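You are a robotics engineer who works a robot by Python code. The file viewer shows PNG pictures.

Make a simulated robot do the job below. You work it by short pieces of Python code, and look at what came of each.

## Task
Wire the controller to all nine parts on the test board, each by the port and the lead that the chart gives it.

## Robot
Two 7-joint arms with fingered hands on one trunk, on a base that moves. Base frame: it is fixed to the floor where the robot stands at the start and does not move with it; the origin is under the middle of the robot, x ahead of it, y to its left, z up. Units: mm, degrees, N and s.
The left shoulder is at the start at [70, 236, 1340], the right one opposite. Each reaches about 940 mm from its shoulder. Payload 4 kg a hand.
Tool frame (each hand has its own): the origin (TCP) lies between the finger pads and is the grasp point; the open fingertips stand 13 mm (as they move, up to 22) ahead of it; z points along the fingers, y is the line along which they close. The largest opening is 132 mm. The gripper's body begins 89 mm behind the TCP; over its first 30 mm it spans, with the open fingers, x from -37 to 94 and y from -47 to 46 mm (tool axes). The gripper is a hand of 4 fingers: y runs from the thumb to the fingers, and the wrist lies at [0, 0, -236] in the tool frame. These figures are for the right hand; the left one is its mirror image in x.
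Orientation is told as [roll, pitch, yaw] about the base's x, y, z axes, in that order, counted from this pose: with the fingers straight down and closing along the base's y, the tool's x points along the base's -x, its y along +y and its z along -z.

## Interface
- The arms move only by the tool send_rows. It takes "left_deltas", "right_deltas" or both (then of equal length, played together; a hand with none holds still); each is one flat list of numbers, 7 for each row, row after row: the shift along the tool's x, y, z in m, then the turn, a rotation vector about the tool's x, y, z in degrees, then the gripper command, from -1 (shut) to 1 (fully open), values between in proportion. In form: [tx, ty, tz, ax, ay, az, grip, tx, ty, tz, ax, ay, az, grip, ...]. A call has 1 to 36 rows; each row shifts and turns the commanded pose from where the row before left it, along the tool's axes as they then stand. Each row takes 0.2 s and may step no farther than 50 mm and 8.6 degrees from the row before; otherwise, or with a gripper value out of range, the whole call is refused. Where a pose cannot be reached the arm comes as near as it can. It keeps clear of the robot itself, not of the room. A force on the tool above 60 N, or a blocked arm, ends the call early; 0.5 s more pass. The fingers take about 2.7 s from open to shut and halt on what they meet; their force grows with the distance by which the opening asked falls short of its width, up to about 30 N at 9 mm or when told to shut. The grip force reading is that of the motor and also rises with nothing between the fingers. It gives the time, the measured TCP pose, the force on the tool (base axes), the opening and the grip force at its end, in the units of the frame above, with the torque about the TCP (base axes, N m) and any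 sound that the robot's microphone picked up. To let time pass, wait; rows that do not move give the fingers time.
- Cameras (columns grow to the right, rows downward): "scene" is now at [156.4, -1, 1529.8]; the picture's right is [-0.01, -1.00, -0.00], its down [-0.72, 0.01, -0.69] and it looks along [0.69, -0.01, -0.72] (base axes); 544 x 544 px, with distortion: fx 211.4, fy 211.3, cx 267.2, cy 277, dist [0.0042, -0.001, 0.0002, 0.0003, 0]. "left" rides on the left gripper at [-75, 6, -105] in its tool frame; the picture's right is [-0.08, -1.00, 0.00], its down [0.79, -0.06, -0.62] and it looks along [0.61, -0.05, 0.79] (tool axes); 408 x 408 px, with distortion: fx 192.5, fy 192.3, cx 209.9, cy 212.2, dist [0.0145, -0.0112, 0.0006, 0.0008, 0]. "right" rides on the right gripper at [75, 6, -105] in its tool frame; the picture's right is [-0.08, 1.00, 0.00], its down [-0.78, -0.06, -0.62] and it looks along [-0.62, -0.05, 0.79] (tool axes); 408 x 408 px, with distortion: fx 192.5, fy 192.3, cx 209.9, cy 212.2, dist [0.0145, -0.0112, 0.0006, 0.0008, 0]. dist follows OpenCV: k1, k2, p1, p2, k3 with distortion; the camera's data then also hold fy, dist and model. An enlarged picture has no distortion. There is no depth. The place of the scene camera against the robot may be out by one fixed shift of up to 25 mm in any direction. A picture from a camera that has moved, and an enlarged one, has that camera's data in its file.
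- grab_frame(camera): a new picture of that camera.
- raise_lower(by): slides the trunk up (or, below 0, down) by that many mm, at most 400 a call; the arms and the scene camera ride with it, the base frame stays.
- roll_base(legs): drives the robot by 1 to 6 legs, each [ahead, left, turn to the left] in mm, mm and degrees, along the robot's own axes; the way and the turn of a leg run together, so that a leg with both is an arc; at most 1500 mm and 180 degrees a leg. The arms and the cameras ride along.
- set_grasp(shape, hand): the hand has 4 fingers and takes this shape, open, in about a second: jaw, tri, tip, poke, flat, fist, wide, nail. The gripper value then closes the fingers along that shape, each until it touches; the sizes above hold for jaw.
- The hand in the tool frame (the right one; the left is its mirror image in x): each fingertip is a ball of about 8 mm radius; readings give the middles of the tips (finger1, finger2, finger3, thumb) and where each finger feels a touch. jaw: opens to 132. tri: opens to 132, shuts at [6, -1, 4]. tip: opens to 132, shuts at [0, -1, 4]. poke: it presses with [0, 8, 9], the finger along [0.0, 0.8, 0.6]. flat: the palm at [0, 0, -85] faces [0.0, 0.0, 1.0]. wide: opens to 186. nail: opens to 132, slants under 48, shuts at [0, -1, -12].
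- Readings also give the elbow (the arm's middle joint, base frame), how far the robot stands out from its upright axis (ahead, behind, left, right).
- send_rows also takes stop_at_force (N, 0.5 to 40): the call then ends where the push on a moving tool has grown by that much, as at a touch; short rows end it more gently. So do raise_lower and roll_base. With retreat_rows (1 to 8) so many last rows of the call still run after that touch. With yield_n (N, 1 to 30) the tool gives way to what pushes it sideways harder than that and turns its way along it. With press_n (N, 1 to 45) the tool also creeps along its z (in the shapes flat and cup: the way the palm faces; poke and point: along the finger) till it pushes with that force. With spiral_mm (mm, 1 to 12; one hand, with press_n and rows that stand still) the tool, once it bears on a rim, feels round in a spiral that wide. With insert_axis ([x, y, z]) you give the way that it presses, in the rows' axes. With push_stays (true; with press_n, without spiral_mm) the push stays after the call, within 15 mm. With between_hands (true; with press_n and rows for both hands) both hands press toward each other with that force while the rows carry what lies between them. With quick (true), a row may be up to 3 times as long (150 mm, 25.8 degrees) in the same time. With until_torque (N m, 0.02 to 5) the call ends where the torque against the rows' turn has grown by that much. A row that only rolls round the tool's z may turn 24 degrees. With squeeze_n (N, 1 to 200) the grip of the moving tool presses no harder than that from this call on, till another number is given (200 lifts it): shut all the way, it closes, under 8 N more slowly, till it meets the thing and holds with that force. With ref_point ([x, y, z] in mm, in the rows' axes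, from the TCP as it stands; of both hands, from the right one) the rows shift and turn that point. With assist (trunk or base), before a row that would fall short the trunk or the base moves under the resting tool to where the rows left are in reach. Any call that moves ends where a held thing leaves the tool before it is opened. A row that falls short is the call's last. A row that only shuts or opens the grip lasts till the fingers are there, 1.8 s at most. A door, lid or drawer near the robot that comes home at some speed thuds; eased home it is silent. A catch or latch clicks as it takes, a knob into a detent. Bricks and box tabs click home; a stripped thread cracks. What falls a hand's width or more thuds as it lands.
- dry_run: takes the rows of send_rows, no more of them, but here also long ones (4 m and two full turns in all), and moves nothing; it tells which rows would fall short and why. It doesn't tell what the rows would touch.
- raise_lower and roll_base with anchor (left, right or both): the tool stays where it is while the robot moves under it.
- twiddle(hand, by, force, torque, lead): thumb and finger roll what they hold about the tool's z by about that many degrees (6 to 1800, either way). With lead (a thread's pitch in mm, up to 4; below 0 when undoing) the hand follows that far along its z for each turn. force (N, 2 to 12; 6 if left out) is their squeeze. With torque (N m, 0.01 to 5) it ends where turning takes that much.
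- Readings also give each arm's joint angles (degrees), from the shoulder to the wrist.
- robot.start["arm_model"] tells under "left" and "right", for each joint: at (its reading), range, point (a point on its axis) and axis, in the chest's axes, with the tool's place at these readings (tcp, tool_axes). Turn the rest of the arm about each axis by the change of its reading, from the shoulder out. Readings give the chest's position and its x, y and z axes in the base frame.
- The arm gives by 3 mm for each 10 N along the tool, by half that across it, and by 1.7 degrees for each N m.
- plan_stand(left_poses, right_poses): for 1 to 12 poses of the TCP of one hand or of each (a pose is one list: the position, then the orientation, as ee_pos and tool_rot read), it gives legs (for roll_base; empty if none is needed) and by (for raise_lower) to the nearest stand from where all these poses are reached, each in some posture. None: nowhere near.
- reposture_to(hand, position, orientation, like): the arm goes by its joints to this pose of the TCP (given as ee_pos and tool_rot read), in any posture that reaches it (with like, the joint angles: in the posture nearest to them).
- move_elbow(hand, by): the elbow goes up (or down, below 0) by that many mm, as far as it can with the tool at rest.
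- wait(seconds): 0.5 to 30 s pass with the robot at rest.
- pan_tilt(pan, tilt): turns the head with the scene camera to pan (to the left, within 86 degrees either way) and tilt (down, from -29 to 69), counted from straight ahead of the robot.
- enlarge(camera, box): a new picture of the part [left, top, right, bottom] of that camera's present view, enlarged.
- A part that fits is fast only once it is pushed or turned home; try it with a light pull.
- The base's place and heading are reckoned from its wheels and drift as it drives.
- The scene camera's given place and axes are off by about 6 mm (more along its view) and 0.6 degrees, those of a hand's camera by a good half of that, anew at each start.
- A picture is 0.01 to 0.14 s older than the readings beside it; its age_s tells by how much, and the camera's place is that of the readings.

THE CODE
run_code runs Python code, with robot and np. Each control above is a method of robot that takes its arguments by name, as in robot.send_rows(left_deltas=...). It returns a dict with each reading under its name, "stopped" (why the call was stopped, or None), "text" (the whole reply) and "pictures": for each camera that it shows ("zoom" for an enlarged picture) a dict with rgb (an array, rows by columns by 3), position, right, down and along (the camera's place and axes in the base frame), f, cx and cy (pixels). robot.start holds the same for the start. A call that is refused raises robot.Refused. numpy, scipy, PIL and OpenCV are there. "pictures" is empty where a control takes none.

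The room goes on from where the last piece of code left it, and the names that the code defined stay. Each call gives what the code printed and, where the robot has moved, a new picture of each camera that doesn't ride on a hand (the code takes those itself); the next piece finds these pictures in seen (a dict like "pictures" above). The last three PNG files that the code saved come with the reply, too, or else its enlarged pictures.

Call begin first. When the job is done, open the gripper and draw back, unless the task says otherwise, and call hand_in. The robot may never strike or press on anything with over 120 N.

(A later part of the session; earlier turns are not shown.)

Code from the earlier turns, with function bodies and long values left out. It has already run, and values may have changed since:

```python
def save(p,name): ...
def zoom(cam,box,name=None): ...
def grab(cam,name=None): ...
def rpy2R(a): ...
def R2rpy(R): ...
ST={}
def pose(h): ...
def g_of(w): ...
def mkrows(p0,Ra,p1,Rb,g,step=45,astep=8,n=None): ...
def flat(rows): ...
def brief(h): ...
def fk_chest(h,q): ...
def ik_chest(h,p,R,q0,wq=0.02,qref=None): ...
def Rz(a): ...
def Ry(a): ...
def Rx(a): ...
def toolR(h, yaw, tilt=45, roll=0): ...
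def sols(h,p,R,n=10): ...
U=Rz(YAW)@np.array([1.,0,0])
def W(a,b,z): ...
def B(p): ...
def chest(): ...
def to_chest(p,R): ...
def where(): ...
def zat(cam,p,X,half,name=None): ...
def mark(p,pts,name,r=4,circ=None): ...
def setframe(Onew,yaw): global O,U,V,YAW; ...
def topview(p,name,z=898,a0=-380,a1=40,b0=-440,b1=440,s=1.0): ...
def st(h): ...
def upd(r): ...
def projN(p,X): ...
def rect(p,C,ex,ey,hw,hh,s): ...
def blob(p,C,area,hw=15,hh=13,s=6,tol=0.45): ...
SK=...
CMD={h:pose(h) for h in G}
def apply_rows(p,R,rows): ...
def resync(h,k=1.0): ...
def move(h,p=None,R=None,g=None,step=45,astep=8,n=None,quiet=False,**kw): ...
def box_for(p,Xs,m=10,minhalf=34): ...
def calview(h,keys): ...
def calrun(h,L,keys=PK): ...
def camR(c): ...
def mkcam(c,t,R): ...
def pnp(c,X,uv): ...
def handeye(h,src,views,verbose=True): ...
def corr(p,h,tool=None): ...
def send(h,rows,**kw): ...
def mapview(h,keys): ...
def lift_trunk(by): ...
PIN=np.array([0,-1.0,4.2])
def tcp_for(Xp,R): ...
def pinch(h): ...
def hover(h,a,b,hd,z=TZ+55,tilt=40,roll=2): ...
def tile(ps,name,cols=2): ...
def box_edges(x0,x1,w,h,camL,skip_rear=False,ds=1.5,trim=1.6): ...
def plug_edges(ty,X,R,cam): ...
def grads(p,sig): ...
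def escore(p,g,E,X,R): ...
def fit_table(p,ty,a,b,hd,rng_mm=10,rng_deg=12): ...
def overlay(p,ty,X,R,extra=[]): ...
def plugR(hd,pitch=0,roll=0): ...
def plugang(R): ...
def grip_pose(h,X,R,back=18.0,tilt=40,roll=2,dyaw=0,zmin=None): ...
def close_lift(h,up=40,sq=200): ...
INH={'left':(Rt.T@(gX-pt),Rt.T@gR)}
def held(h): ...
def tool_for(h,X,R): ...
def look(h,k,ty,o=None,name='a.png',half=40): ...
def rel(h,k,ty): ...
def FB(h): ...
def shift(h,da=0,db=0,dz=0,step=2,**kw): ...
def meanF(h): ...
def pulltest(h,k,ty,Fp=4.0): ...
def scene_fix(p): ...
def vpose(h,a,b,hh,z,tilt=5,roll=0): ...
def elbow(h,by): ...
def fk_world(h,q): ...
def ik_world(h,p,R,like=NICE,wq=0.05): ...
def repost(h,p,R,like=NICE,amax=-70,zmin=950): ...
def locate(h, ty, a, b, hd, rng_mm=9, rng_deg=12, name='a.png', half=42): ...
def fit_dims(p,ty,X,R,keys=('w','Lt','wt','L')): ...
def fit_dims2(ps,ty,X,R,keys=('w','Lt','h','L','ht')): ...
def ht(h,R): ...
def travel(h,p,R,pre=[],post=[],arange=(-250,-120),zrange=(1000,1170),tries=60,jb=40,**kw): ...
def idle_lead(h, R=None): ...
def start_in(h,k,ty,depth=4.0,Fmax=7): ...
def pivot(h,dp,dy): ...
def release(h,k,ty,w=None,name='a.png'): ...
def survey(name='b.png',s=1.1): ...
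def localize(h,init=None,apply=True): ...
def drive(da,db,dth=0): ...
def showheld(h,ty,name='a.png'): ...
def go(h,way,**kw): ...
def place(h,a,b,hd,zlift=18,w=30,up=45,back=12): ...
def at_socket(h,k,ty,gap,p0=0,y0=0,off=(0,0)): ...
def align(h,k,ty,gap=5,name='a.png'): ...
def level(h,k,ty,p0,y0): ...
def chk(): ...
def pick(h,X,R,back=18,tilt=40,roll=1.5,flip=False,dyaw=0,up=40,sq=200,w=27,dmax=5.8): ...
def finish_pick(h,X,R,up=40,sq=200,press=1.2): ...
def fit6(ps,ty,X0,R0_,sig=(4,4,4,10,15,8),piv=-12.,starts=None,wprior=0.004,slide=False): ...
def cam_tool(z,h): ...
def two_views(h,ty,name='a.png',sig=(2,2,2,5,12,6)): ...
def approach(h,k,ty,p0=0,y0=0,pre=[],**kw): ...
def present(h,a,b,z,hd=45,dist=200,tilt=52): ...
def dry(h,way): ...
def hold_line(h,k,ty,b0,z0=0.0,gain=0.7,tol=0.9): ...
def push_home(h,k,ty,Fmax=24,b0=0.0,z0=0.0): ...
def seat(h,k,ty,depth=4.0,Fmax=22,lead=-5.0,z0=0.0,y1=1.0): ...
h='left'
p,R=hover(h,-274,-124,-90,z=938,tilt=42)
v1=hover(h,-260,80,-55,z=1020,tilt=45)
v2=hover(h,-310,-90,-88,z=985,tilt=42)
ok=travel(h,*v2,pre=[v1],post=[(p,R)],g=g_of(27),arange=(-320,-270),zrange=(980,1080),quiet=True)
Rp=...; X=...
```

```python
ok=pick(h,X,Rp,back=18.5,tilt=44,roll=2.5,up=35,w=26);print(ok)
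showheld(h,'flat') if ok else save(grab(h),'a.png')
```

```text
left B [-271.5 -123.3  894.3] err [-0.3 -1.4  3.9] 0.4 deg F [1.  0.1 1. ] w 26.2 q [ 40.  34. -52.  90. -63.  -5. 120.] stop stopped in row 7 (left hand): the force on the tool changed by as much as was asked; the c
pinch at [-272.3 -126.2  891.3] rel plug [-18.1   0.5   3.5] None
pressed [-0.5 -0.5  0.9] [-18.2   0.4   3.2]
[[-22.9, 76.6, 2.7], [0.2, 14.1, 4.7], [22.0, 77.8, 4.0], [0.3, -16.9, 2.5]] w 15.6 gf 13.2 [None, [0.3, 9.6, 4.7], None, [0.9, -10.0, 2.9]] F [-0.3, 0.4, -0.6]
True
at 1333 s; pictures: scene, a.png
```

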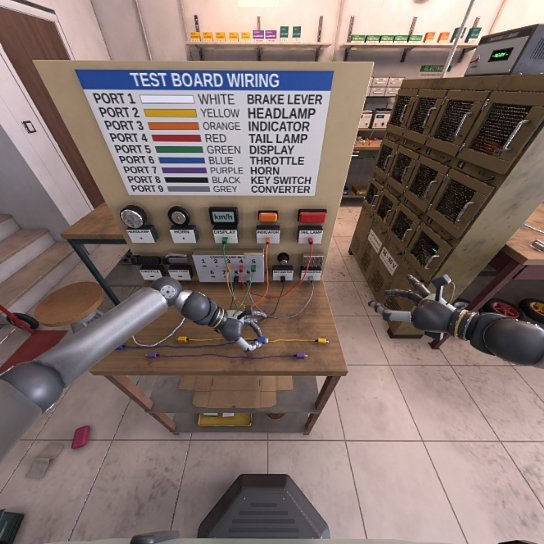

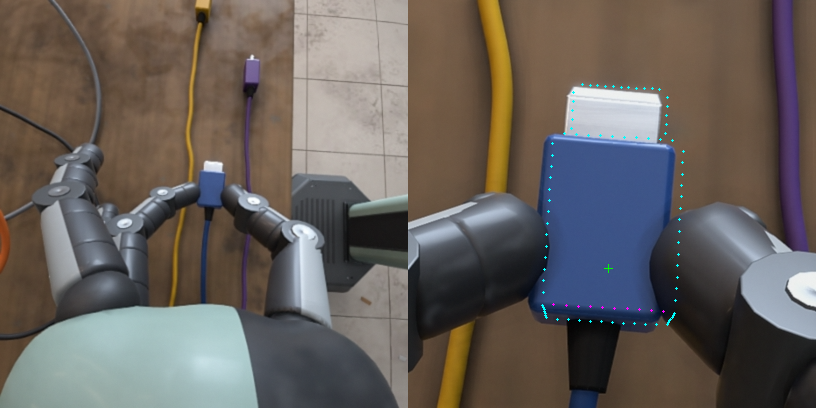

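```python
ph,po=present(h,-185,95,1090,hd=45,tilt=50)
ok=travel(h,*ph,pre=[hover(h,-300,-130,-88,z=1000,tilt=44),hover(h,-280,-115,-80,z=1110,tilt=46)],step=20,astep=6,arange=(-280,-200),zrange=(1080,1130),quiet=True);print(ok,FB(h))
ok2=ok and travel('right',*po,pre=[vpose('right',-320,-200,40,1080,tilt=75)],g=g_of(50),arange=(-330,-270),zrange=(1020,1100),quiet=True);print(ok2)
if ok and ok2: za,zb,p2=two_views(h,'flat');save(p2,'b.png')
```

```text
True [-1.1  0.2 -0.1]
True
fit [-173.6   81.6 1089.1] [-47.2  -6.   -7.3] 0.53 pinch in plug [-18.1  -1.    3.9] idle lead 2.3 gf 13.7
at 1344 s; pictures: scene, a.png, b.png
```

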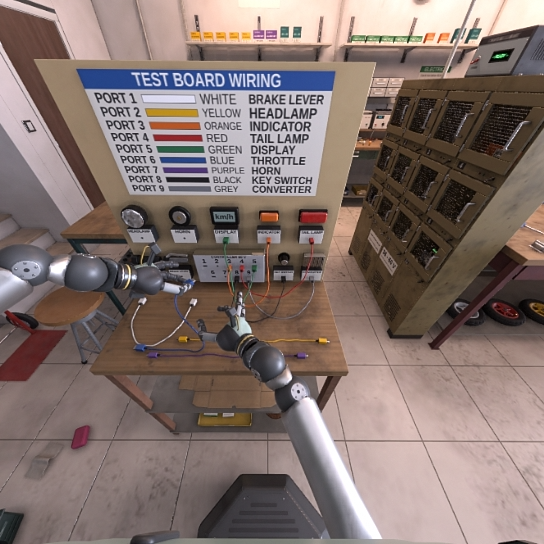

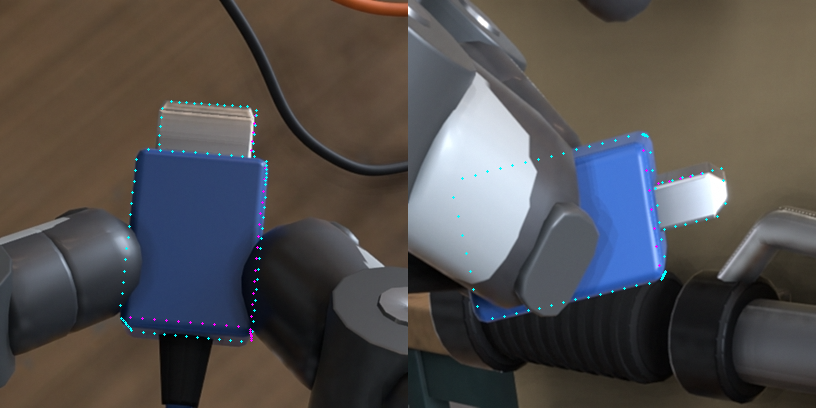

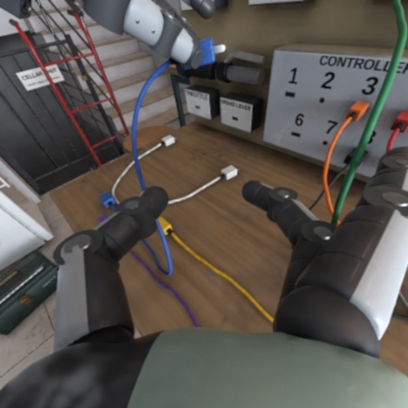

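```python
shift('right',-70,-50,20,step=20)
ok=travel('right',*vpose('right',-300,-380,35,1090,tilt=68),g=g_of(50),arange=(-340,-280),zrange=(1040,1120),quiet=True);print(ok)
k,ty='p6','flat'
d=approach(h,k,ty,p0=0,y0=0,pre=[hover(h,-140,95,-15,z=1030,tilt=52)],arange=(-160,-90),zrange=(980,1060))
```

```text
True
ang [-0.1  0.   0.3] tip [-6.5  0.2  0.7] socket [ 0.  -1.4 15.3  5.7 82.6]
[ 0.5 -0.2  0.1]
ang [-0.1  0.   0.3] tip [-6.5  0.3  0.3] socket [ 0.1 -1.5 15.2  5.7 82.2]
[ 1.5 -0.4  0.5]
at 1355 s; pictures: scene, a.png
```

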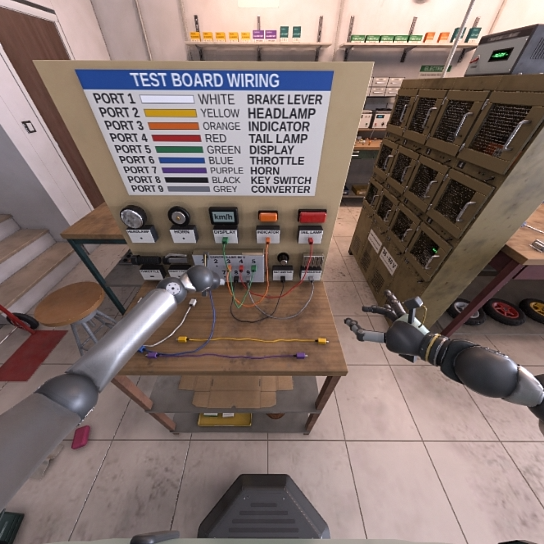

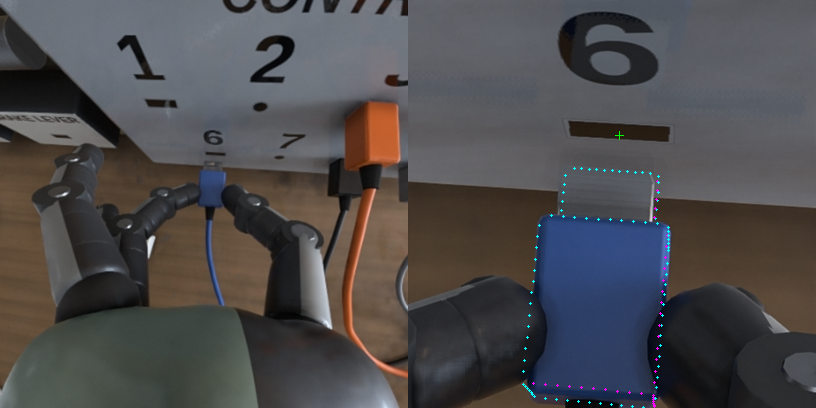

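```python
shift(h,1.2,-0.4,0.0);print(rel(h,k,ty))
sn=seat(h,k,ty,lead=None,Fmax=22)
```

```text
[-6.3  0.1 -0. ]
   [-2.9 -0.7 -0.3] [ 0.1  0.8 -0.3]
   [0.4 0.3 0.6] [-0.5 -0.2 -0.8]
   [ 1.1  0.7 -0.4] [-1.9  0.7  0.9]
   [ 1.9  0.4 -0.5] [-4.5  0.6  0.2]
   [4.3 0.  0.2] [-3.9 -0.5 -0.2]
socket seen [ 3.2 -1.2 -3.  17.8  7.7 60.6] | plug tip rel [4.3 0.  0.2] [ 0.1 -0.1  0.4]
   [ 6.  -0.8  0.4] [-6.2 -1.2  0. ] 
   [ 6.1 -0.6  0.5] [-8.4 -0.6  0. ] 
   [ 6.4 -0.8  0.1] [-12.2  -1.2   1. ] 
   [ 4.7 -1.1  0.9] [-12.4  -1.9   0.3] 
   [ 5.  -1.2  0.8] [-17.9  -2.5   0.6] 
   [ 4.8 -1.5  0.6] [-20.1  -2.3   1.8] 
   [ 5.1 -1.4  0.6] [-22.9  -3.9   1.7] 
snap False
socket seen [ 1.6 -0.9 -1.3 17.8  7.  65.1] | plug tip rel [ 5.1 -1.4  0.6] [-0.1  0.2  0.3]
at 1364 s; pictures: scene, b.png, a.png
```

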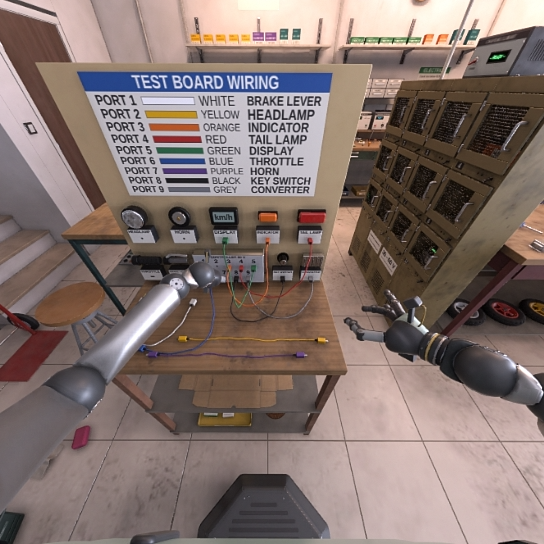

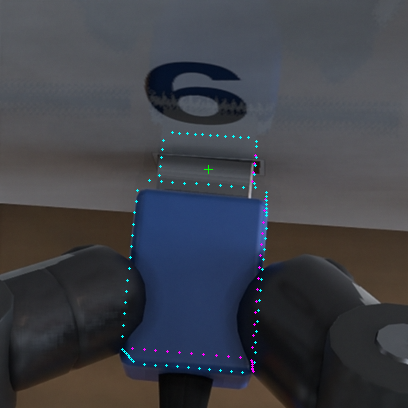

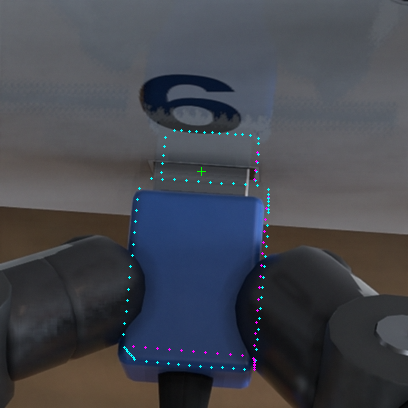

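```python
shift(h,-9,-1.5,0,step=1.5);upd(robot.wait(seconds=0.5));print(rel(h,k,ty),FB(h))
shift(h,-4,0,0,step=1.5);upd(robot.wait(seconds=0.5));print(rel(h,k,ty),FB(h),B(CMD[h][0])-B(pose(h)[0]))
X,R=held(h);S=W(*SK[k]);p1=corr(grab(h),h);za=corr(zat(h,p1,X+2*U,24),h);save(za,'b.png')
d=align(h,k,ty,gap=3);print(d)
```

```text
[ 4.2 -1.3 -0.4] [-2.  -0.9 -0.7]
left B [-29.   72.9 959.5] err [ 4.7  2.8 -0.9] 0.2 deg F [2.  0.1 0.1] w 15.4 q [ 37.  24. -36.  83. -21. -65. 145.] stop 
[ 1.3  1.4 -0.9] [ 0.5 -0.6  0.2] [-3.5 -2.1  0.9]
ang [-0.2 -0.   0.2] tip [ 1.7  0.5 -0.9] socket [-1.3 -1.7 18.   8.  61.8]
[-4.7  0.8  1.7]
at 1368 s; pictures: scene, b.png, a.png
```

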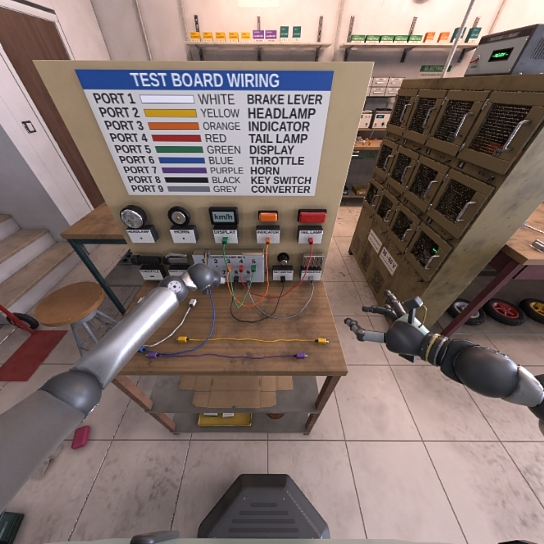

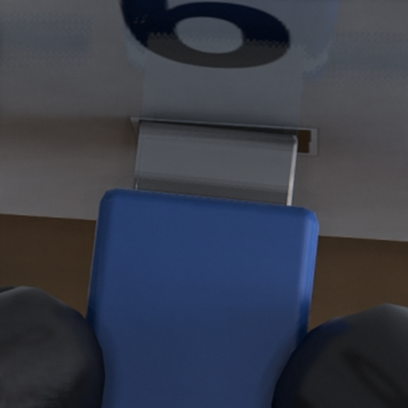

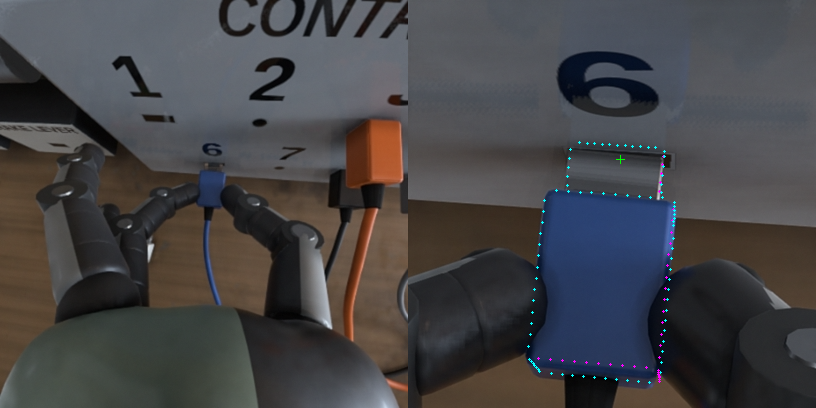

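```python
shift(h,-4,0,0,step=2);upd(robot.wait(seconds=0.5));resync(h,0.5)
X,R=held(h);p1=corr(grab(h),h);za=corr(zat(h,p1,X-6*R[:,0],34),h)
pt,Rt=cam_tool(za,h);X0,R0p=pt+Rt@INH[h][0],Rt@INH[h][1]
X1,R1,s=fit6([za],ty,X0,R0p,sig=(1,1,0.5,3,2,1),piv=-18)
print('before',B(X0),plugang(R0p),'after',B(X1),plugang(R1),s)
INH[h]=(Rt.T@(X1-pt),Rt.T@R1)
go(h,[at_socket(h,k,ty,4,0,0.3,off=(-0.3,0.3))],step=2,astep=1,quiet=True)
d=align(h,k,ty,gap=3);print(d)
X,R=held(h);p1=corr(grab(h),h);za=corr(zat(h,p1,X+4*U,24),h);save(za,'b.png')
```

```text
before [-12.2  71.7 952.2] [-0.1 -0.   0.2] after [-12.4  71.8 952.3] [-0.7 -0.5  0.8] 0.46913891344058184
ang [ 0.2 -0.1 -0.1] tip [-1.6  0.5  0.8] socket [-0.3 -2.9 15.2  6.2 83.5]
[-1.4 -0.2  0.6]
at 1370 s; pictures: scene, a.png, b.png
```

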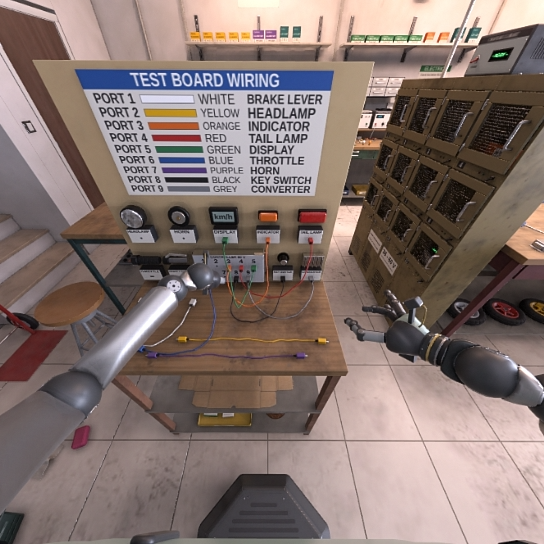

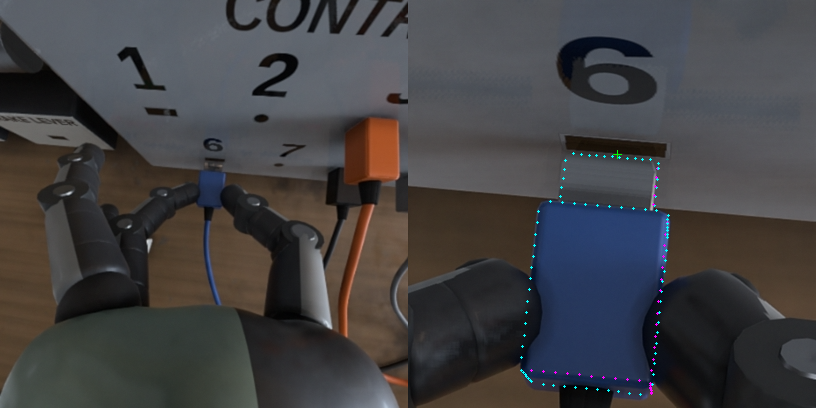

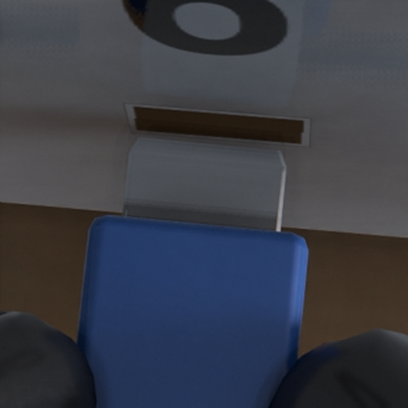

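```python
shift(h,0.8,-1.1,0.2,step=1);print(rel(h,k,ty))
rr,F=start_in(h,k,ty,depth=4.0,Fmax=6.5)
X,R=held(h);p1=corr(grab(h),h);za=corr(zat(h,p1,X+0*U,24),h);save(za,'b.png')
```

```text
[-0.4 -0.7  1.5]
   [ 0.8 -1.9  0.7] [-0.  -0.3 -0.6]
   [ 0.7 -0.7  0.7] [-1.2  0.   0.3]
   [ 0.7 -0.7  0.7] [-0.2  0.7  0.8]
   [ 1.2 -0.6  0.8] [-1.  -0.5  0.1]
   [ 3.5 -0.5  1.9] [-3.   0.8 -0.9]
   [ 3.9 -1.1  2.8] [-3.5 -1.3 -0.3]
   [ 4.4 -1.2  3.1] [-7.1 -0.4  0.5]
at 1376 s; pictures: scene, b.png
```

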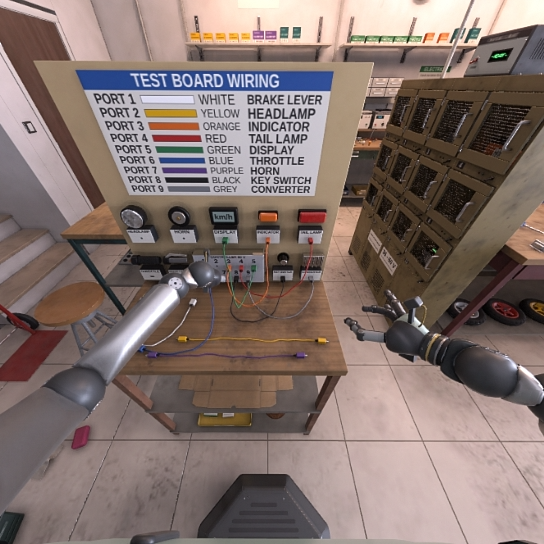

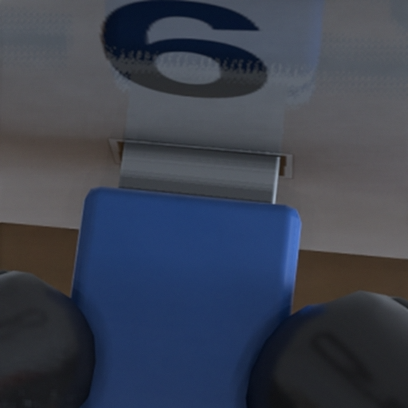

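```python
for i in range(4):
    e=hold_line(h,k,ty,-0.8,0.3,gain=0.9)
    if not e.any(): break
    shift(h,0,*e,step=0.8);print(rel(h,k,ty),FB(h))
sn=push_home(h,k,ty,Fmax=21,b0=-0.8,z0=0.0);print(sn)
X,R=held(h);p1=corr(grab(h),h);za=corr(zat(h,p1,X-4*U,26),h);save(za,'b.png')
```

```text
[ 5.  -2.   0.8] [-9.6 -0.2  0.9]
[ 5.8 -0.1  0.4] [-9.  -0.2  1.9]
   [6.6 0.5 0. ] [-9.6 -0.9  1.2] 
   [ 6.9  0.4 -0.3] [-11.    0.3   2.5] 
   [ 7.2 -1.4  0.3] [-12.5   1.2   1.3] 
   [ 7.7 -0.5  0.7] [-15.1   0.3   1.6] 
   [ 8.  -0.7  0.5] [-16.8   0.4   2.4] 
SOUND: heard: snap
   [10.9 -0.  -0.2] [-13.   -0.5   1.3] 
   [11.   0.  -0.1] [-14.1   0.3  -0.3] 
True
at 1381 s; pictures: scene, b.png
```

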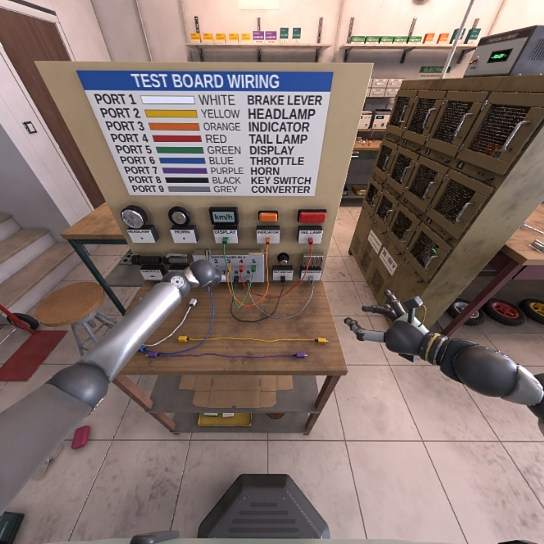

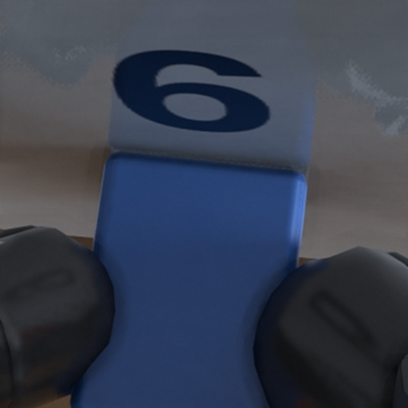

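```python
release(h,k,ty)
shift(h,-70,15,40,step=20)
ok=travel(h,*vpose(h,-200,200,-25,1120,tilt=62),g=g_of(22),quiet=True);print(ok)
Zs=survey('b.png',s=1.3)
```

```text
pull [ 5.3  0.1 -1.4] [ 8.9 -0.7  0.1]
eased [ 0.5 -0.5 -1.6] [ 9.  -0.4  0.7]
F [-0.6 -0.5  0. ]
via [([-183.0, 100.0, 1084.0], [5.0, 63.0])] try 2
True
at 1400 s; pictures: scene, a.png, b.png
```

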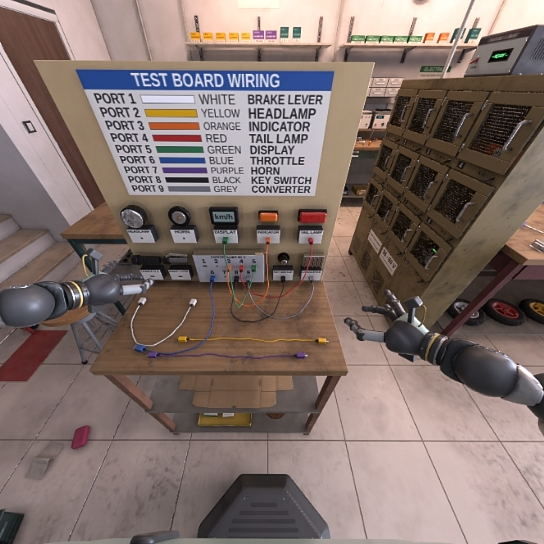

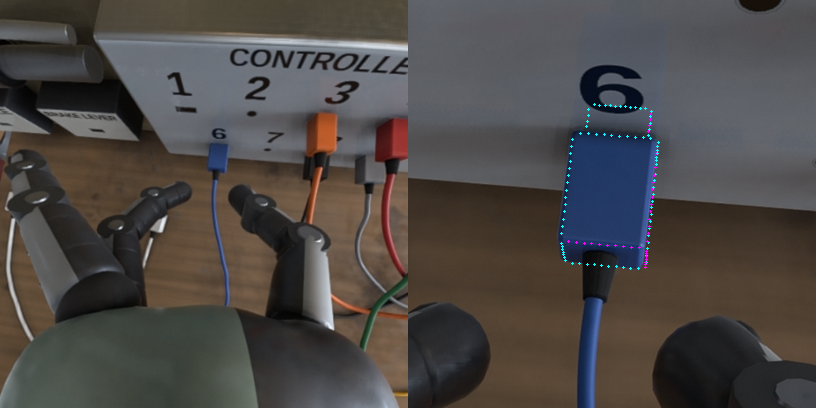

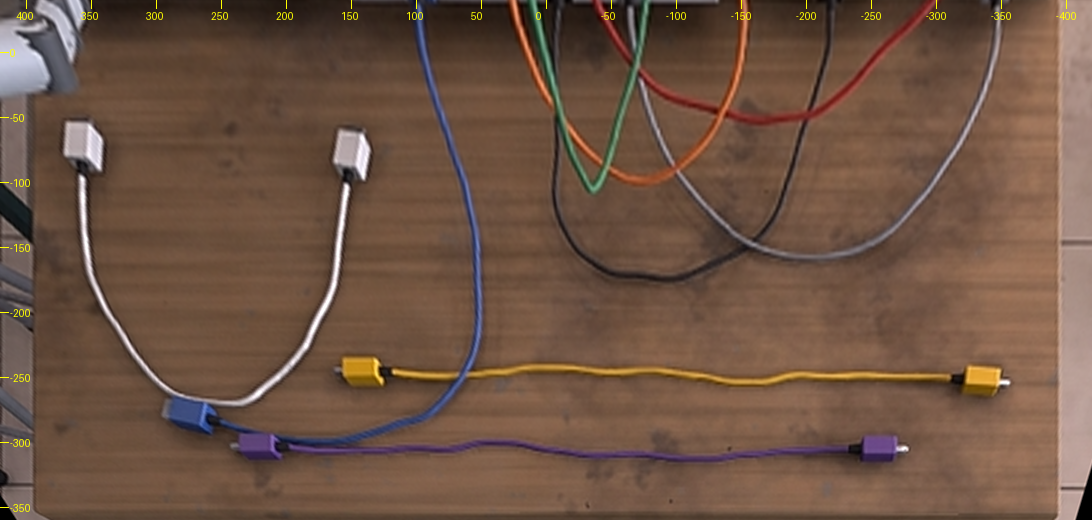

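```python
p,R=hover(h,-304,-249,-90,z=938,tilt=42)
v1=hover(h,-280,60,-55,z=1080,tilt=48);v2=hover(h,-310,-200,-88,z=1000,tilt=42)
ok=travel(h,*v1,post=[v2,(p,R)],g=g_of(22),arange=(-300,-230),zrange=(1040,1120),quiet=True);print(ok,FB(h),ST['left_joint angles'],B(pose('right')[0]))
if ok: X,Rp,z=locate(h,'round',-304,-255,-90)
```

```text
True [-0.  -0.5  0.5] [46.6, 20.8, -59.1, 94.7, -64.7, -17.0, 137.2] [-302.7 -382.8 1094.2]
located front [-304.7 -269.   -91. ] score 0.61
at 1405 s; pictures: scene, a.png
```

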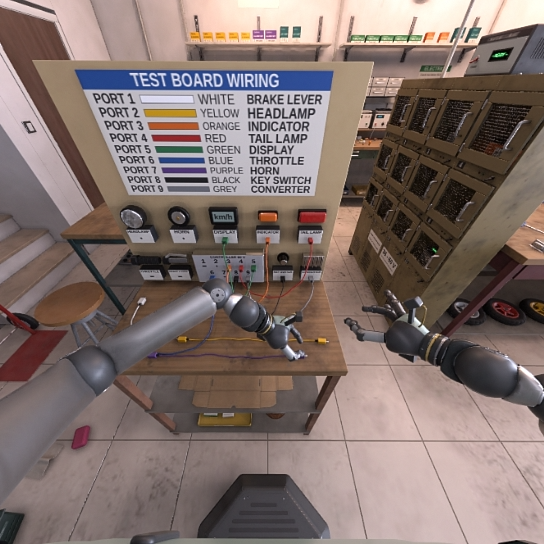

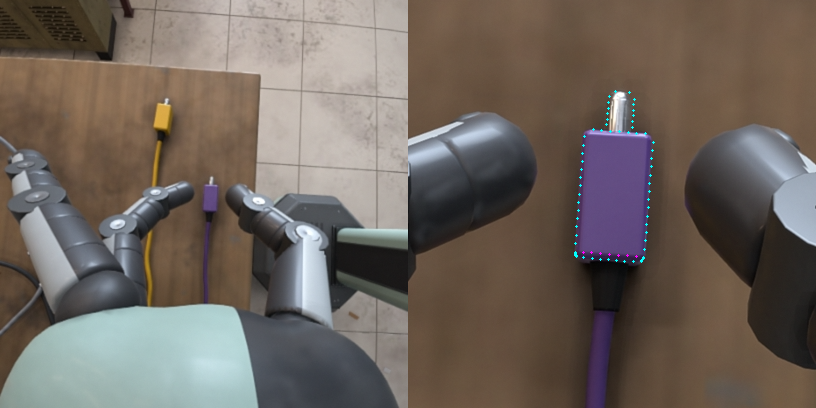

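```python
ok=pick(h,X,Rp,back=19,tilt=45,roll=2.5,up=35,w=22);print(ok)
if ok:
    showheld(h,'round',name='c.png')
    ph,po=present(h,-185,95,1090,hd=45,tilt=50)
    ok=travel(h,*ph,pre=[hover(h,-300,-205,-88,z=1010,tilt=45),hover(h,-275,-130,-78,z=1100,tilt=46)],step=20,astep=6,arange=(-280,-200),zrange=(1080,1130),quiet=True);print(ok,FB(h))
    ok2=ok and travel('right',*po,pre=[vpose('right',-320,-200,40,1080,tilt=75)],g=g_of(50),arange=(-330,-270),zrange=(1020,1100),quiet=True);print(ok2)
    if ok and ok2: za,zb,p2=two_views(h,'round');save(p2,'b.png')
```

```text
left B [-303.7 -247.1  895.9] err [-0.3 -0.4  5.6] 0.2 deg F [-0.6  0.6  0.3] w 22.4 q [ 42.  22. -60.  89. -58. -14. 126.] stop stopped in row 7 (left hand): the force on the tool changed by as much as was asked; the c
pinch at [-304.7 -250.1  892.9] rel plug [-18.9  -0.3   5.1] None
pressed [0.  0.3 1.6] [-18.8  -0.3   4.9]
[[-23.2, 80.2, 3.9], [0.8, 12.0, 4.3], [23.2, 78.8, 3.1], [-0.1, -14.3, 3.4]] w 9.8 gf 13.6 [None, [-0.1, 6.8, 5.3], None, [0.1, -6.5, 3.8]] F [0.5, -0.1, 0.0]
True
True [-0.6 -0.2 -0.2]
True
fit [-170.4   82.3 1085. ] [-45.8  -6.3  -7.5] 0.53 pinch in plug [-19.9  -1.2   3.8] idle lead 3.8 gf 13.5
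at 1424 s; pictures: scene, c.png, a.png, b.png
```

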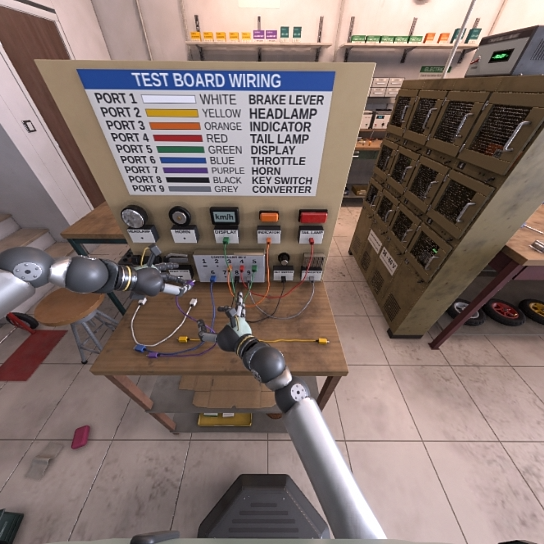

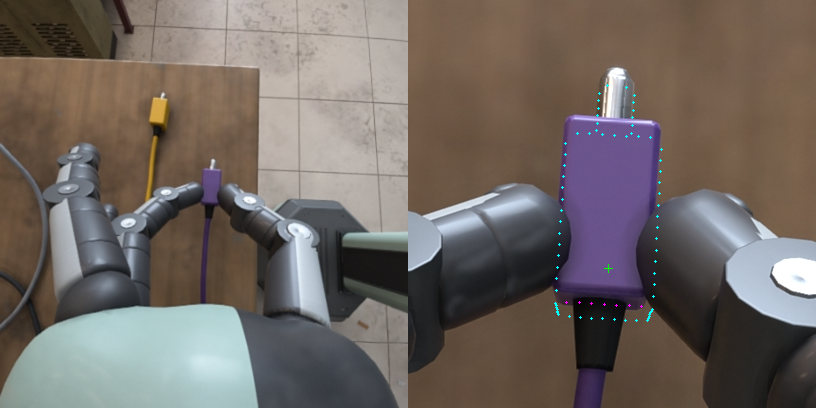

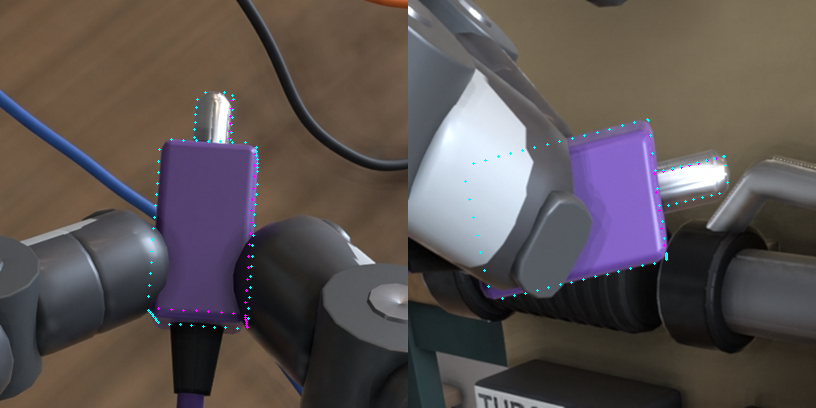

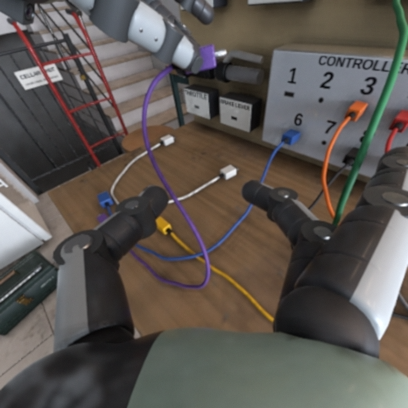

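```python
shift('right',-50,-90,0,step=20)
k,ty='p7','round'
way=[hover(h,-140,100,-15,z=1030,tilt=52),at_socket(h,k,ty,40,2,1,off=(62,45)),at_socket(h,k,ty,16,2,1,off=(45,21)),at_socket(h,k,ty,14,2,1,off=(14,19)),at_socket(h,k,ty,12,2,1,off=(8,4)),at_socket(h,k,ty,8,2,1)]
print(dry(h,way)[:200])
ok=go(h,way[:3],step=15,astep=5,quiet=True);print(ok,FB(h),rel(h,k,ty))
def side(name='b.png',C=None,half=90):
    p2=corr(grab('right'),'right');z=corr(zat('right',p2,W(-60,20,985) if C is None else C,half),'right');tile([grab('left'),z],name)
side('a.png')
if ok:
    ok=go(h,way[3:4],step=4,astep=5,quiet=True,stop_at_force=5);print(ok,FB(h),rel(h,k,ty));side('b.png')
```

```text
every row is in reach
left fingertips at the last pose, as now bent (base frame): [[934.0, 70.0, 981.0], [922.0, 4.0, 956.0], [901.0, 71.0, 949.0], [922.0, -22.0, 954.0]]
True [ 0.3 -0.3  0.4] [-16.2  44.6  20.7]
True [0.  0.  0.1] [-13.4  12.5  19.9]
at 1433 s; pictures: scene, a.png, b.png
```

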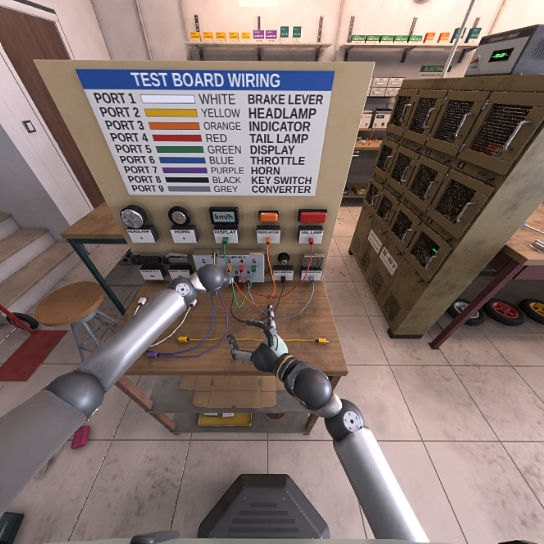

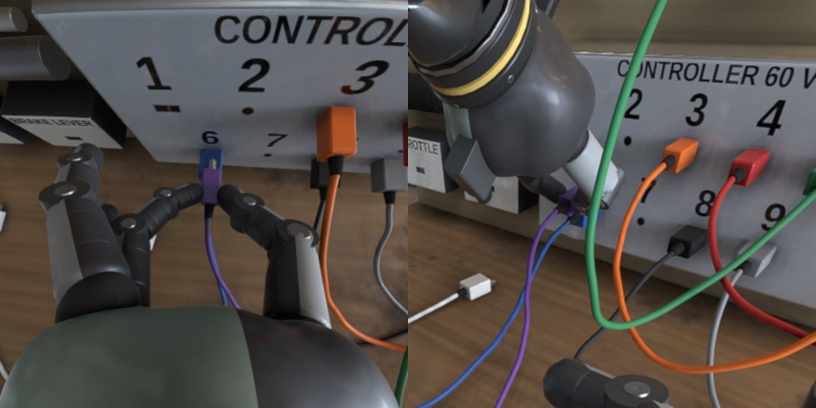

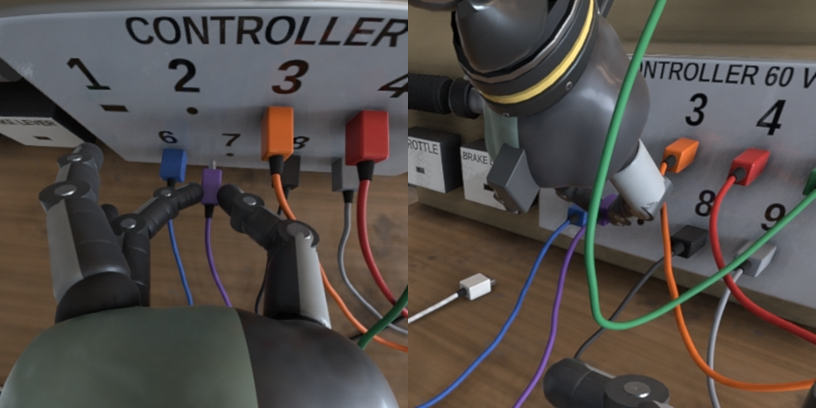

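```python
ok=go(h,[at_socket(h,k,ty,18,2,1,off=(48,26))],step=6,quiet=True)
def bypinch(h,a,b,z,hd,pitch,roll):
    Rp=plugR(hd,pitch,roll);Xl=INH[h][1].T@(PIN-INH[h][0])
    return tool_for(h,W(a,b,z)-Rp@Xl,Rp)
way=[bypinch(h,-47,72,980,0,-18,18),bypinch(h,-45,62,971,0,-18,18),bypinch(h,-43,40,967,0,-18,18),bypinch(h,-42,30,959,0,-15,12),at_socket(h,k,ty,9,3,1)]
print(dry(h,way)[:300])
ok=go(h,way[:2],step=5,astep=4,quiet=True,stop_at_force=5);print(ok,FB(h),B(pinch(h)));side('a.png')
if ok:
    ok=go(h,way[2:3],step=4,astep=4,quiet=True,stop_at_force=5);print(ok,FB(h),B(pinch(h)));side('b.png')
```

```text
every row is in reach
left fingertips at the last pose, as now bent (base frame): [[933.0, 69.0, 981.0], [921.0, 4.0, 956.0], [900.0, 71.0, 949.0], [921.0, -22.0, 954.0]]
True [-1.2 -0.4 -0.2] [-45.6  61.7 969.1]
True [ 0.3  0.5 -0.9] [-42.9  38.8 965.8]
at 1439 s; pictures: scene, a.png, b.png
```

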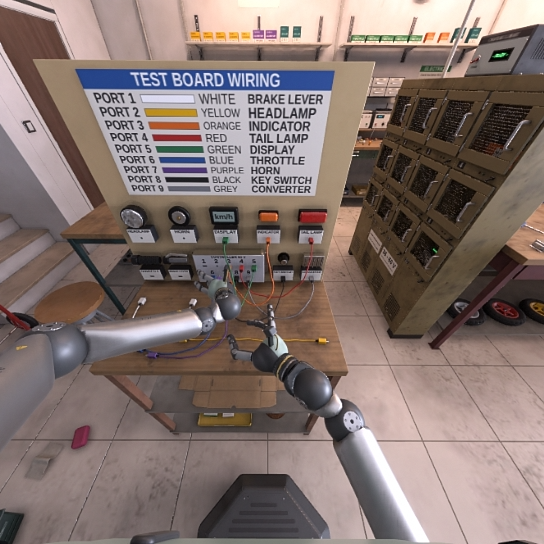

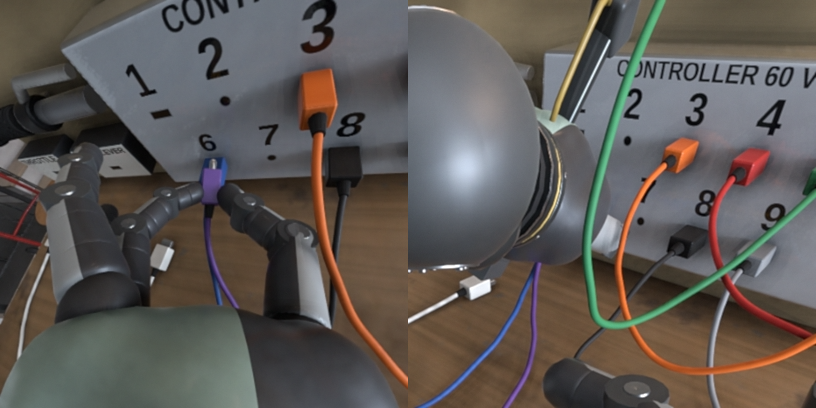

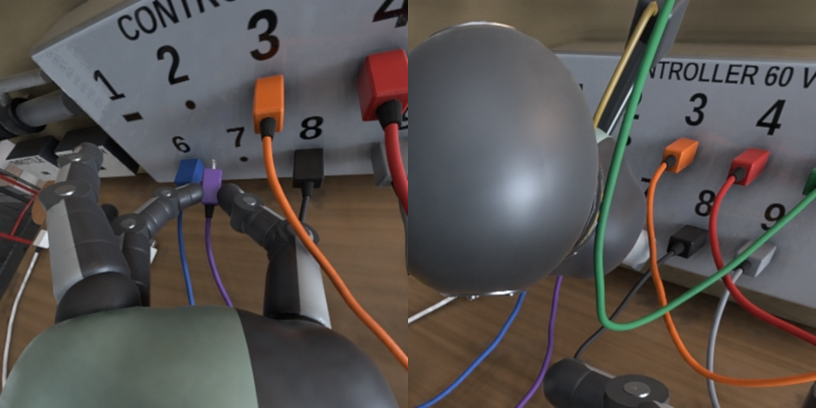

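```python
shift('right',-10,-110,20,step=20)
ok=go(h,way[3:],step=3,astep=3,quiet=True,stop_at_force=5);print(ok,FB(h),rel(h,k,ty))
d=align(h,k,ty,gap=6);print(d)
if d is not None:
    shift(h,*(d*np.array([.8,.8,.5])));d=align(h,k,ty,gap=5);print(d,FB(h))
```

```text
True [ 0.1 -0.4  0.1] [-9.7 -0.  -1.3]
ang [ 0.9 -3.2  0.2] tip [-9.6 -0.2 -1.2] socket [ 0.4 -1.1  6.7  6.5 32.8]
[ 3.6 -0.2  1.8]
ang [ 0.9 -3.2  0.2] tip [-7.3  0.7  0.2] socket [-0.  -0.5  6.7  6.7 32.9]
[ 2.3 -0.7  0. ] [-1.1 -0.3 -0.1]
at 1446 s; pictures: scene, a.png
```

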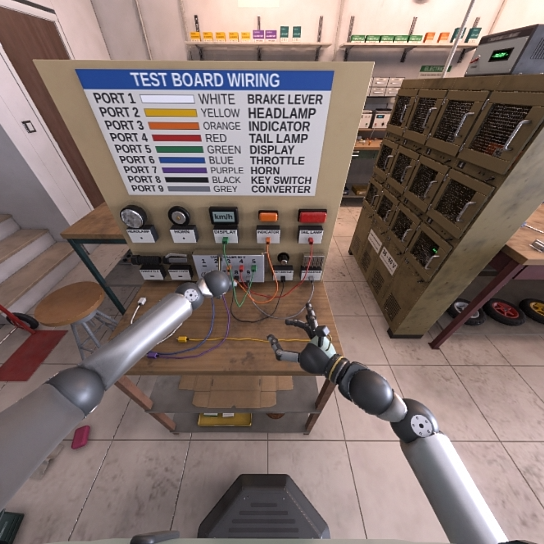

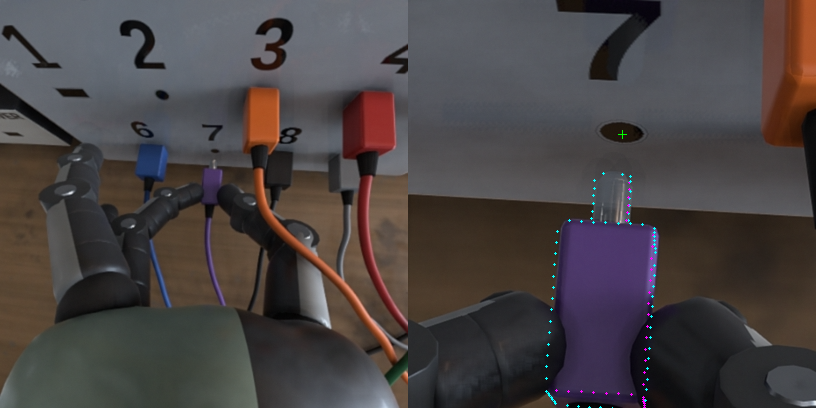

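```python
shift(h,2.0,-0.5,0.0);print(rel(h,k,ty))
sn=seat(h,k,ty,lead=-4.5,Fmax=22);save(grab(h),'c.png')
```

```text
[-4.7  0.1  0.7]
   [-1.8 -0.2  0.8] [-0.5 -0.3 -0.5]
   [ 0.6 -0.8  2.1] [-1.  -0.7 -0.9]
   [ 1.6 -0.6  0.4] [-2.1  0.5 -1.7]
   [2.2 0.4 0.9] [-3.2  0.2  0. ]
   [3.  0.2 1.3] [-4.1  0.6 -1. ]
   [3.6 0.1 1.9] [-5.9  0.6 -1.2]
   [ 5.  -0.3  2. ] [-6.2 -0.3  0.3]
socket seen [ 5.   4.4  2.2  4.2  9.8 21.7] | plug tip rel [ 5.  -0.3  2. ] [ 1.  -3.1  0.2]
pivoted [-3.8 -0.3 -2.1] idle lead -0.9
   [ 6.  -0.6  0. ] [-5.1 -0.9 -3. ]
pivoted [-3.  -1.2 -4.4] idle lead -5.6
   [ 6.3  0.  -0.5] [-3.  -1.2 -4.4]
   [ 6.5 -0.1 -0.7] [-8.1 -1.2 -3. ] 
   [ 6.8 -0.1 -0.9] [-9.4 -1.7 -3.5] 
   [ 7.1 -0.1  0.8] [-10.8  -2.1  -2.6] 
   [ 9.7  0.1 -0.3] [-9.1 -1.6 -4. ] 
SOUND: heard: snap
   [10.4 -0.1 -0.6] [-7.7 -1.1 -3.6] 
   [10.8 -0.2 -0.6] [-12.   -1.   -3.1] 
   [11.6 -0.3  0.1] [-11.8  -2.1  -3.5] 
   [12.1 -0.4  0.6] [-13.6  -0.1  -3.4] 
   [12.9 -0.6 -0.6] [-20.    0.1  -0.3] 
snap True
socket seen None | plug tip rel [12.9 -0.6 -0.6] [ 0.9 -2.4  0.4]
at 1461 s; pictures: scene, b.png, a.png, c.png
```

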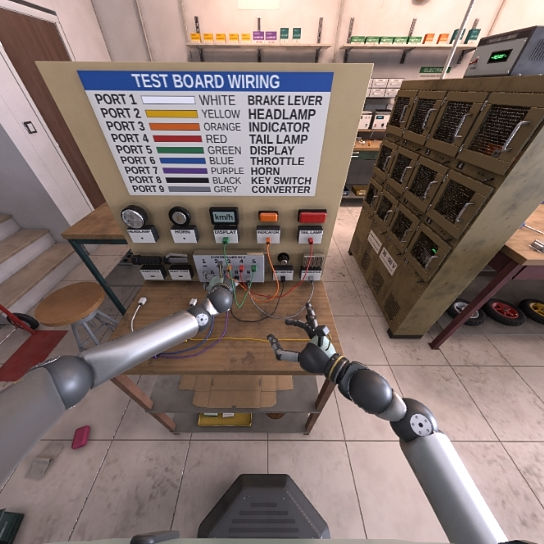

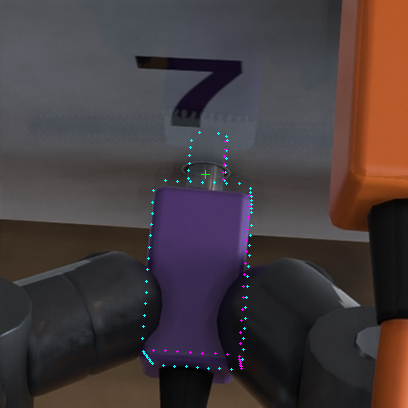

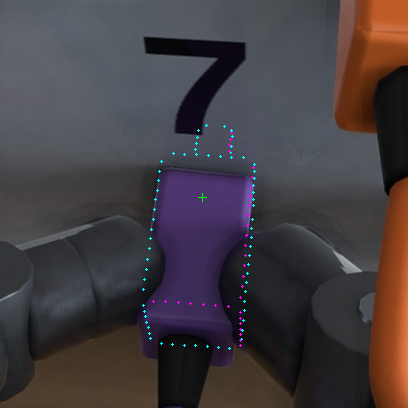

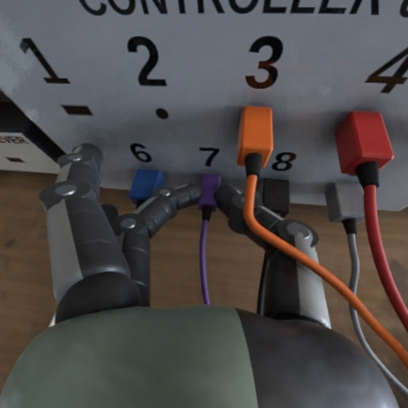

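```python
pulltest(h,k,ty)
send(h,[[0,0,0,0,0,0,g_of(21.7)]]);upd(robot.wait(seconds=0.5));resync(h,0.5)
r=shift(h,-24,0,20,step=6,stop_at_force=6)
r=shift(h,-12,50,8,step=6,stop_at_force=6)
r=shift(h,-30,20,35,step=10,stop_at_force=6)
p=corr(grab(h),h);a,b,z=SK[k];zz=corr(zat(h,p,W(a-12,b,z+20),60),h)
tile([p,overlay(zz,ty,W(a,b,z),plugR(0))],'a.png');print('F',FB(h))
shift(h,-60,20,50,step=20)
ok=travel(h,*vpose(h,-200,200,-25,1120,tilt=62),g=g_of(22),quiet=True);print(ok)
ok=travel('right',*vpose('right',-300,-480,35,1110,tilt=68),g=g_of(50),arange=(-340,-280),zrange=(1040,1120),quiet=True);print(ok)
Zs=survey('b.png',s=1.3)
```

```text
pull [ 3.6 -1.6 -6.8] [9.7 0.1 0.8]
eased [ 3.4 -1.4 -7.1] [9.7 0.1 0.8]
F [ 0.2 -0.  -0.3]
True
True
at 1485 s; pictures: scene, a.png, b.png
```

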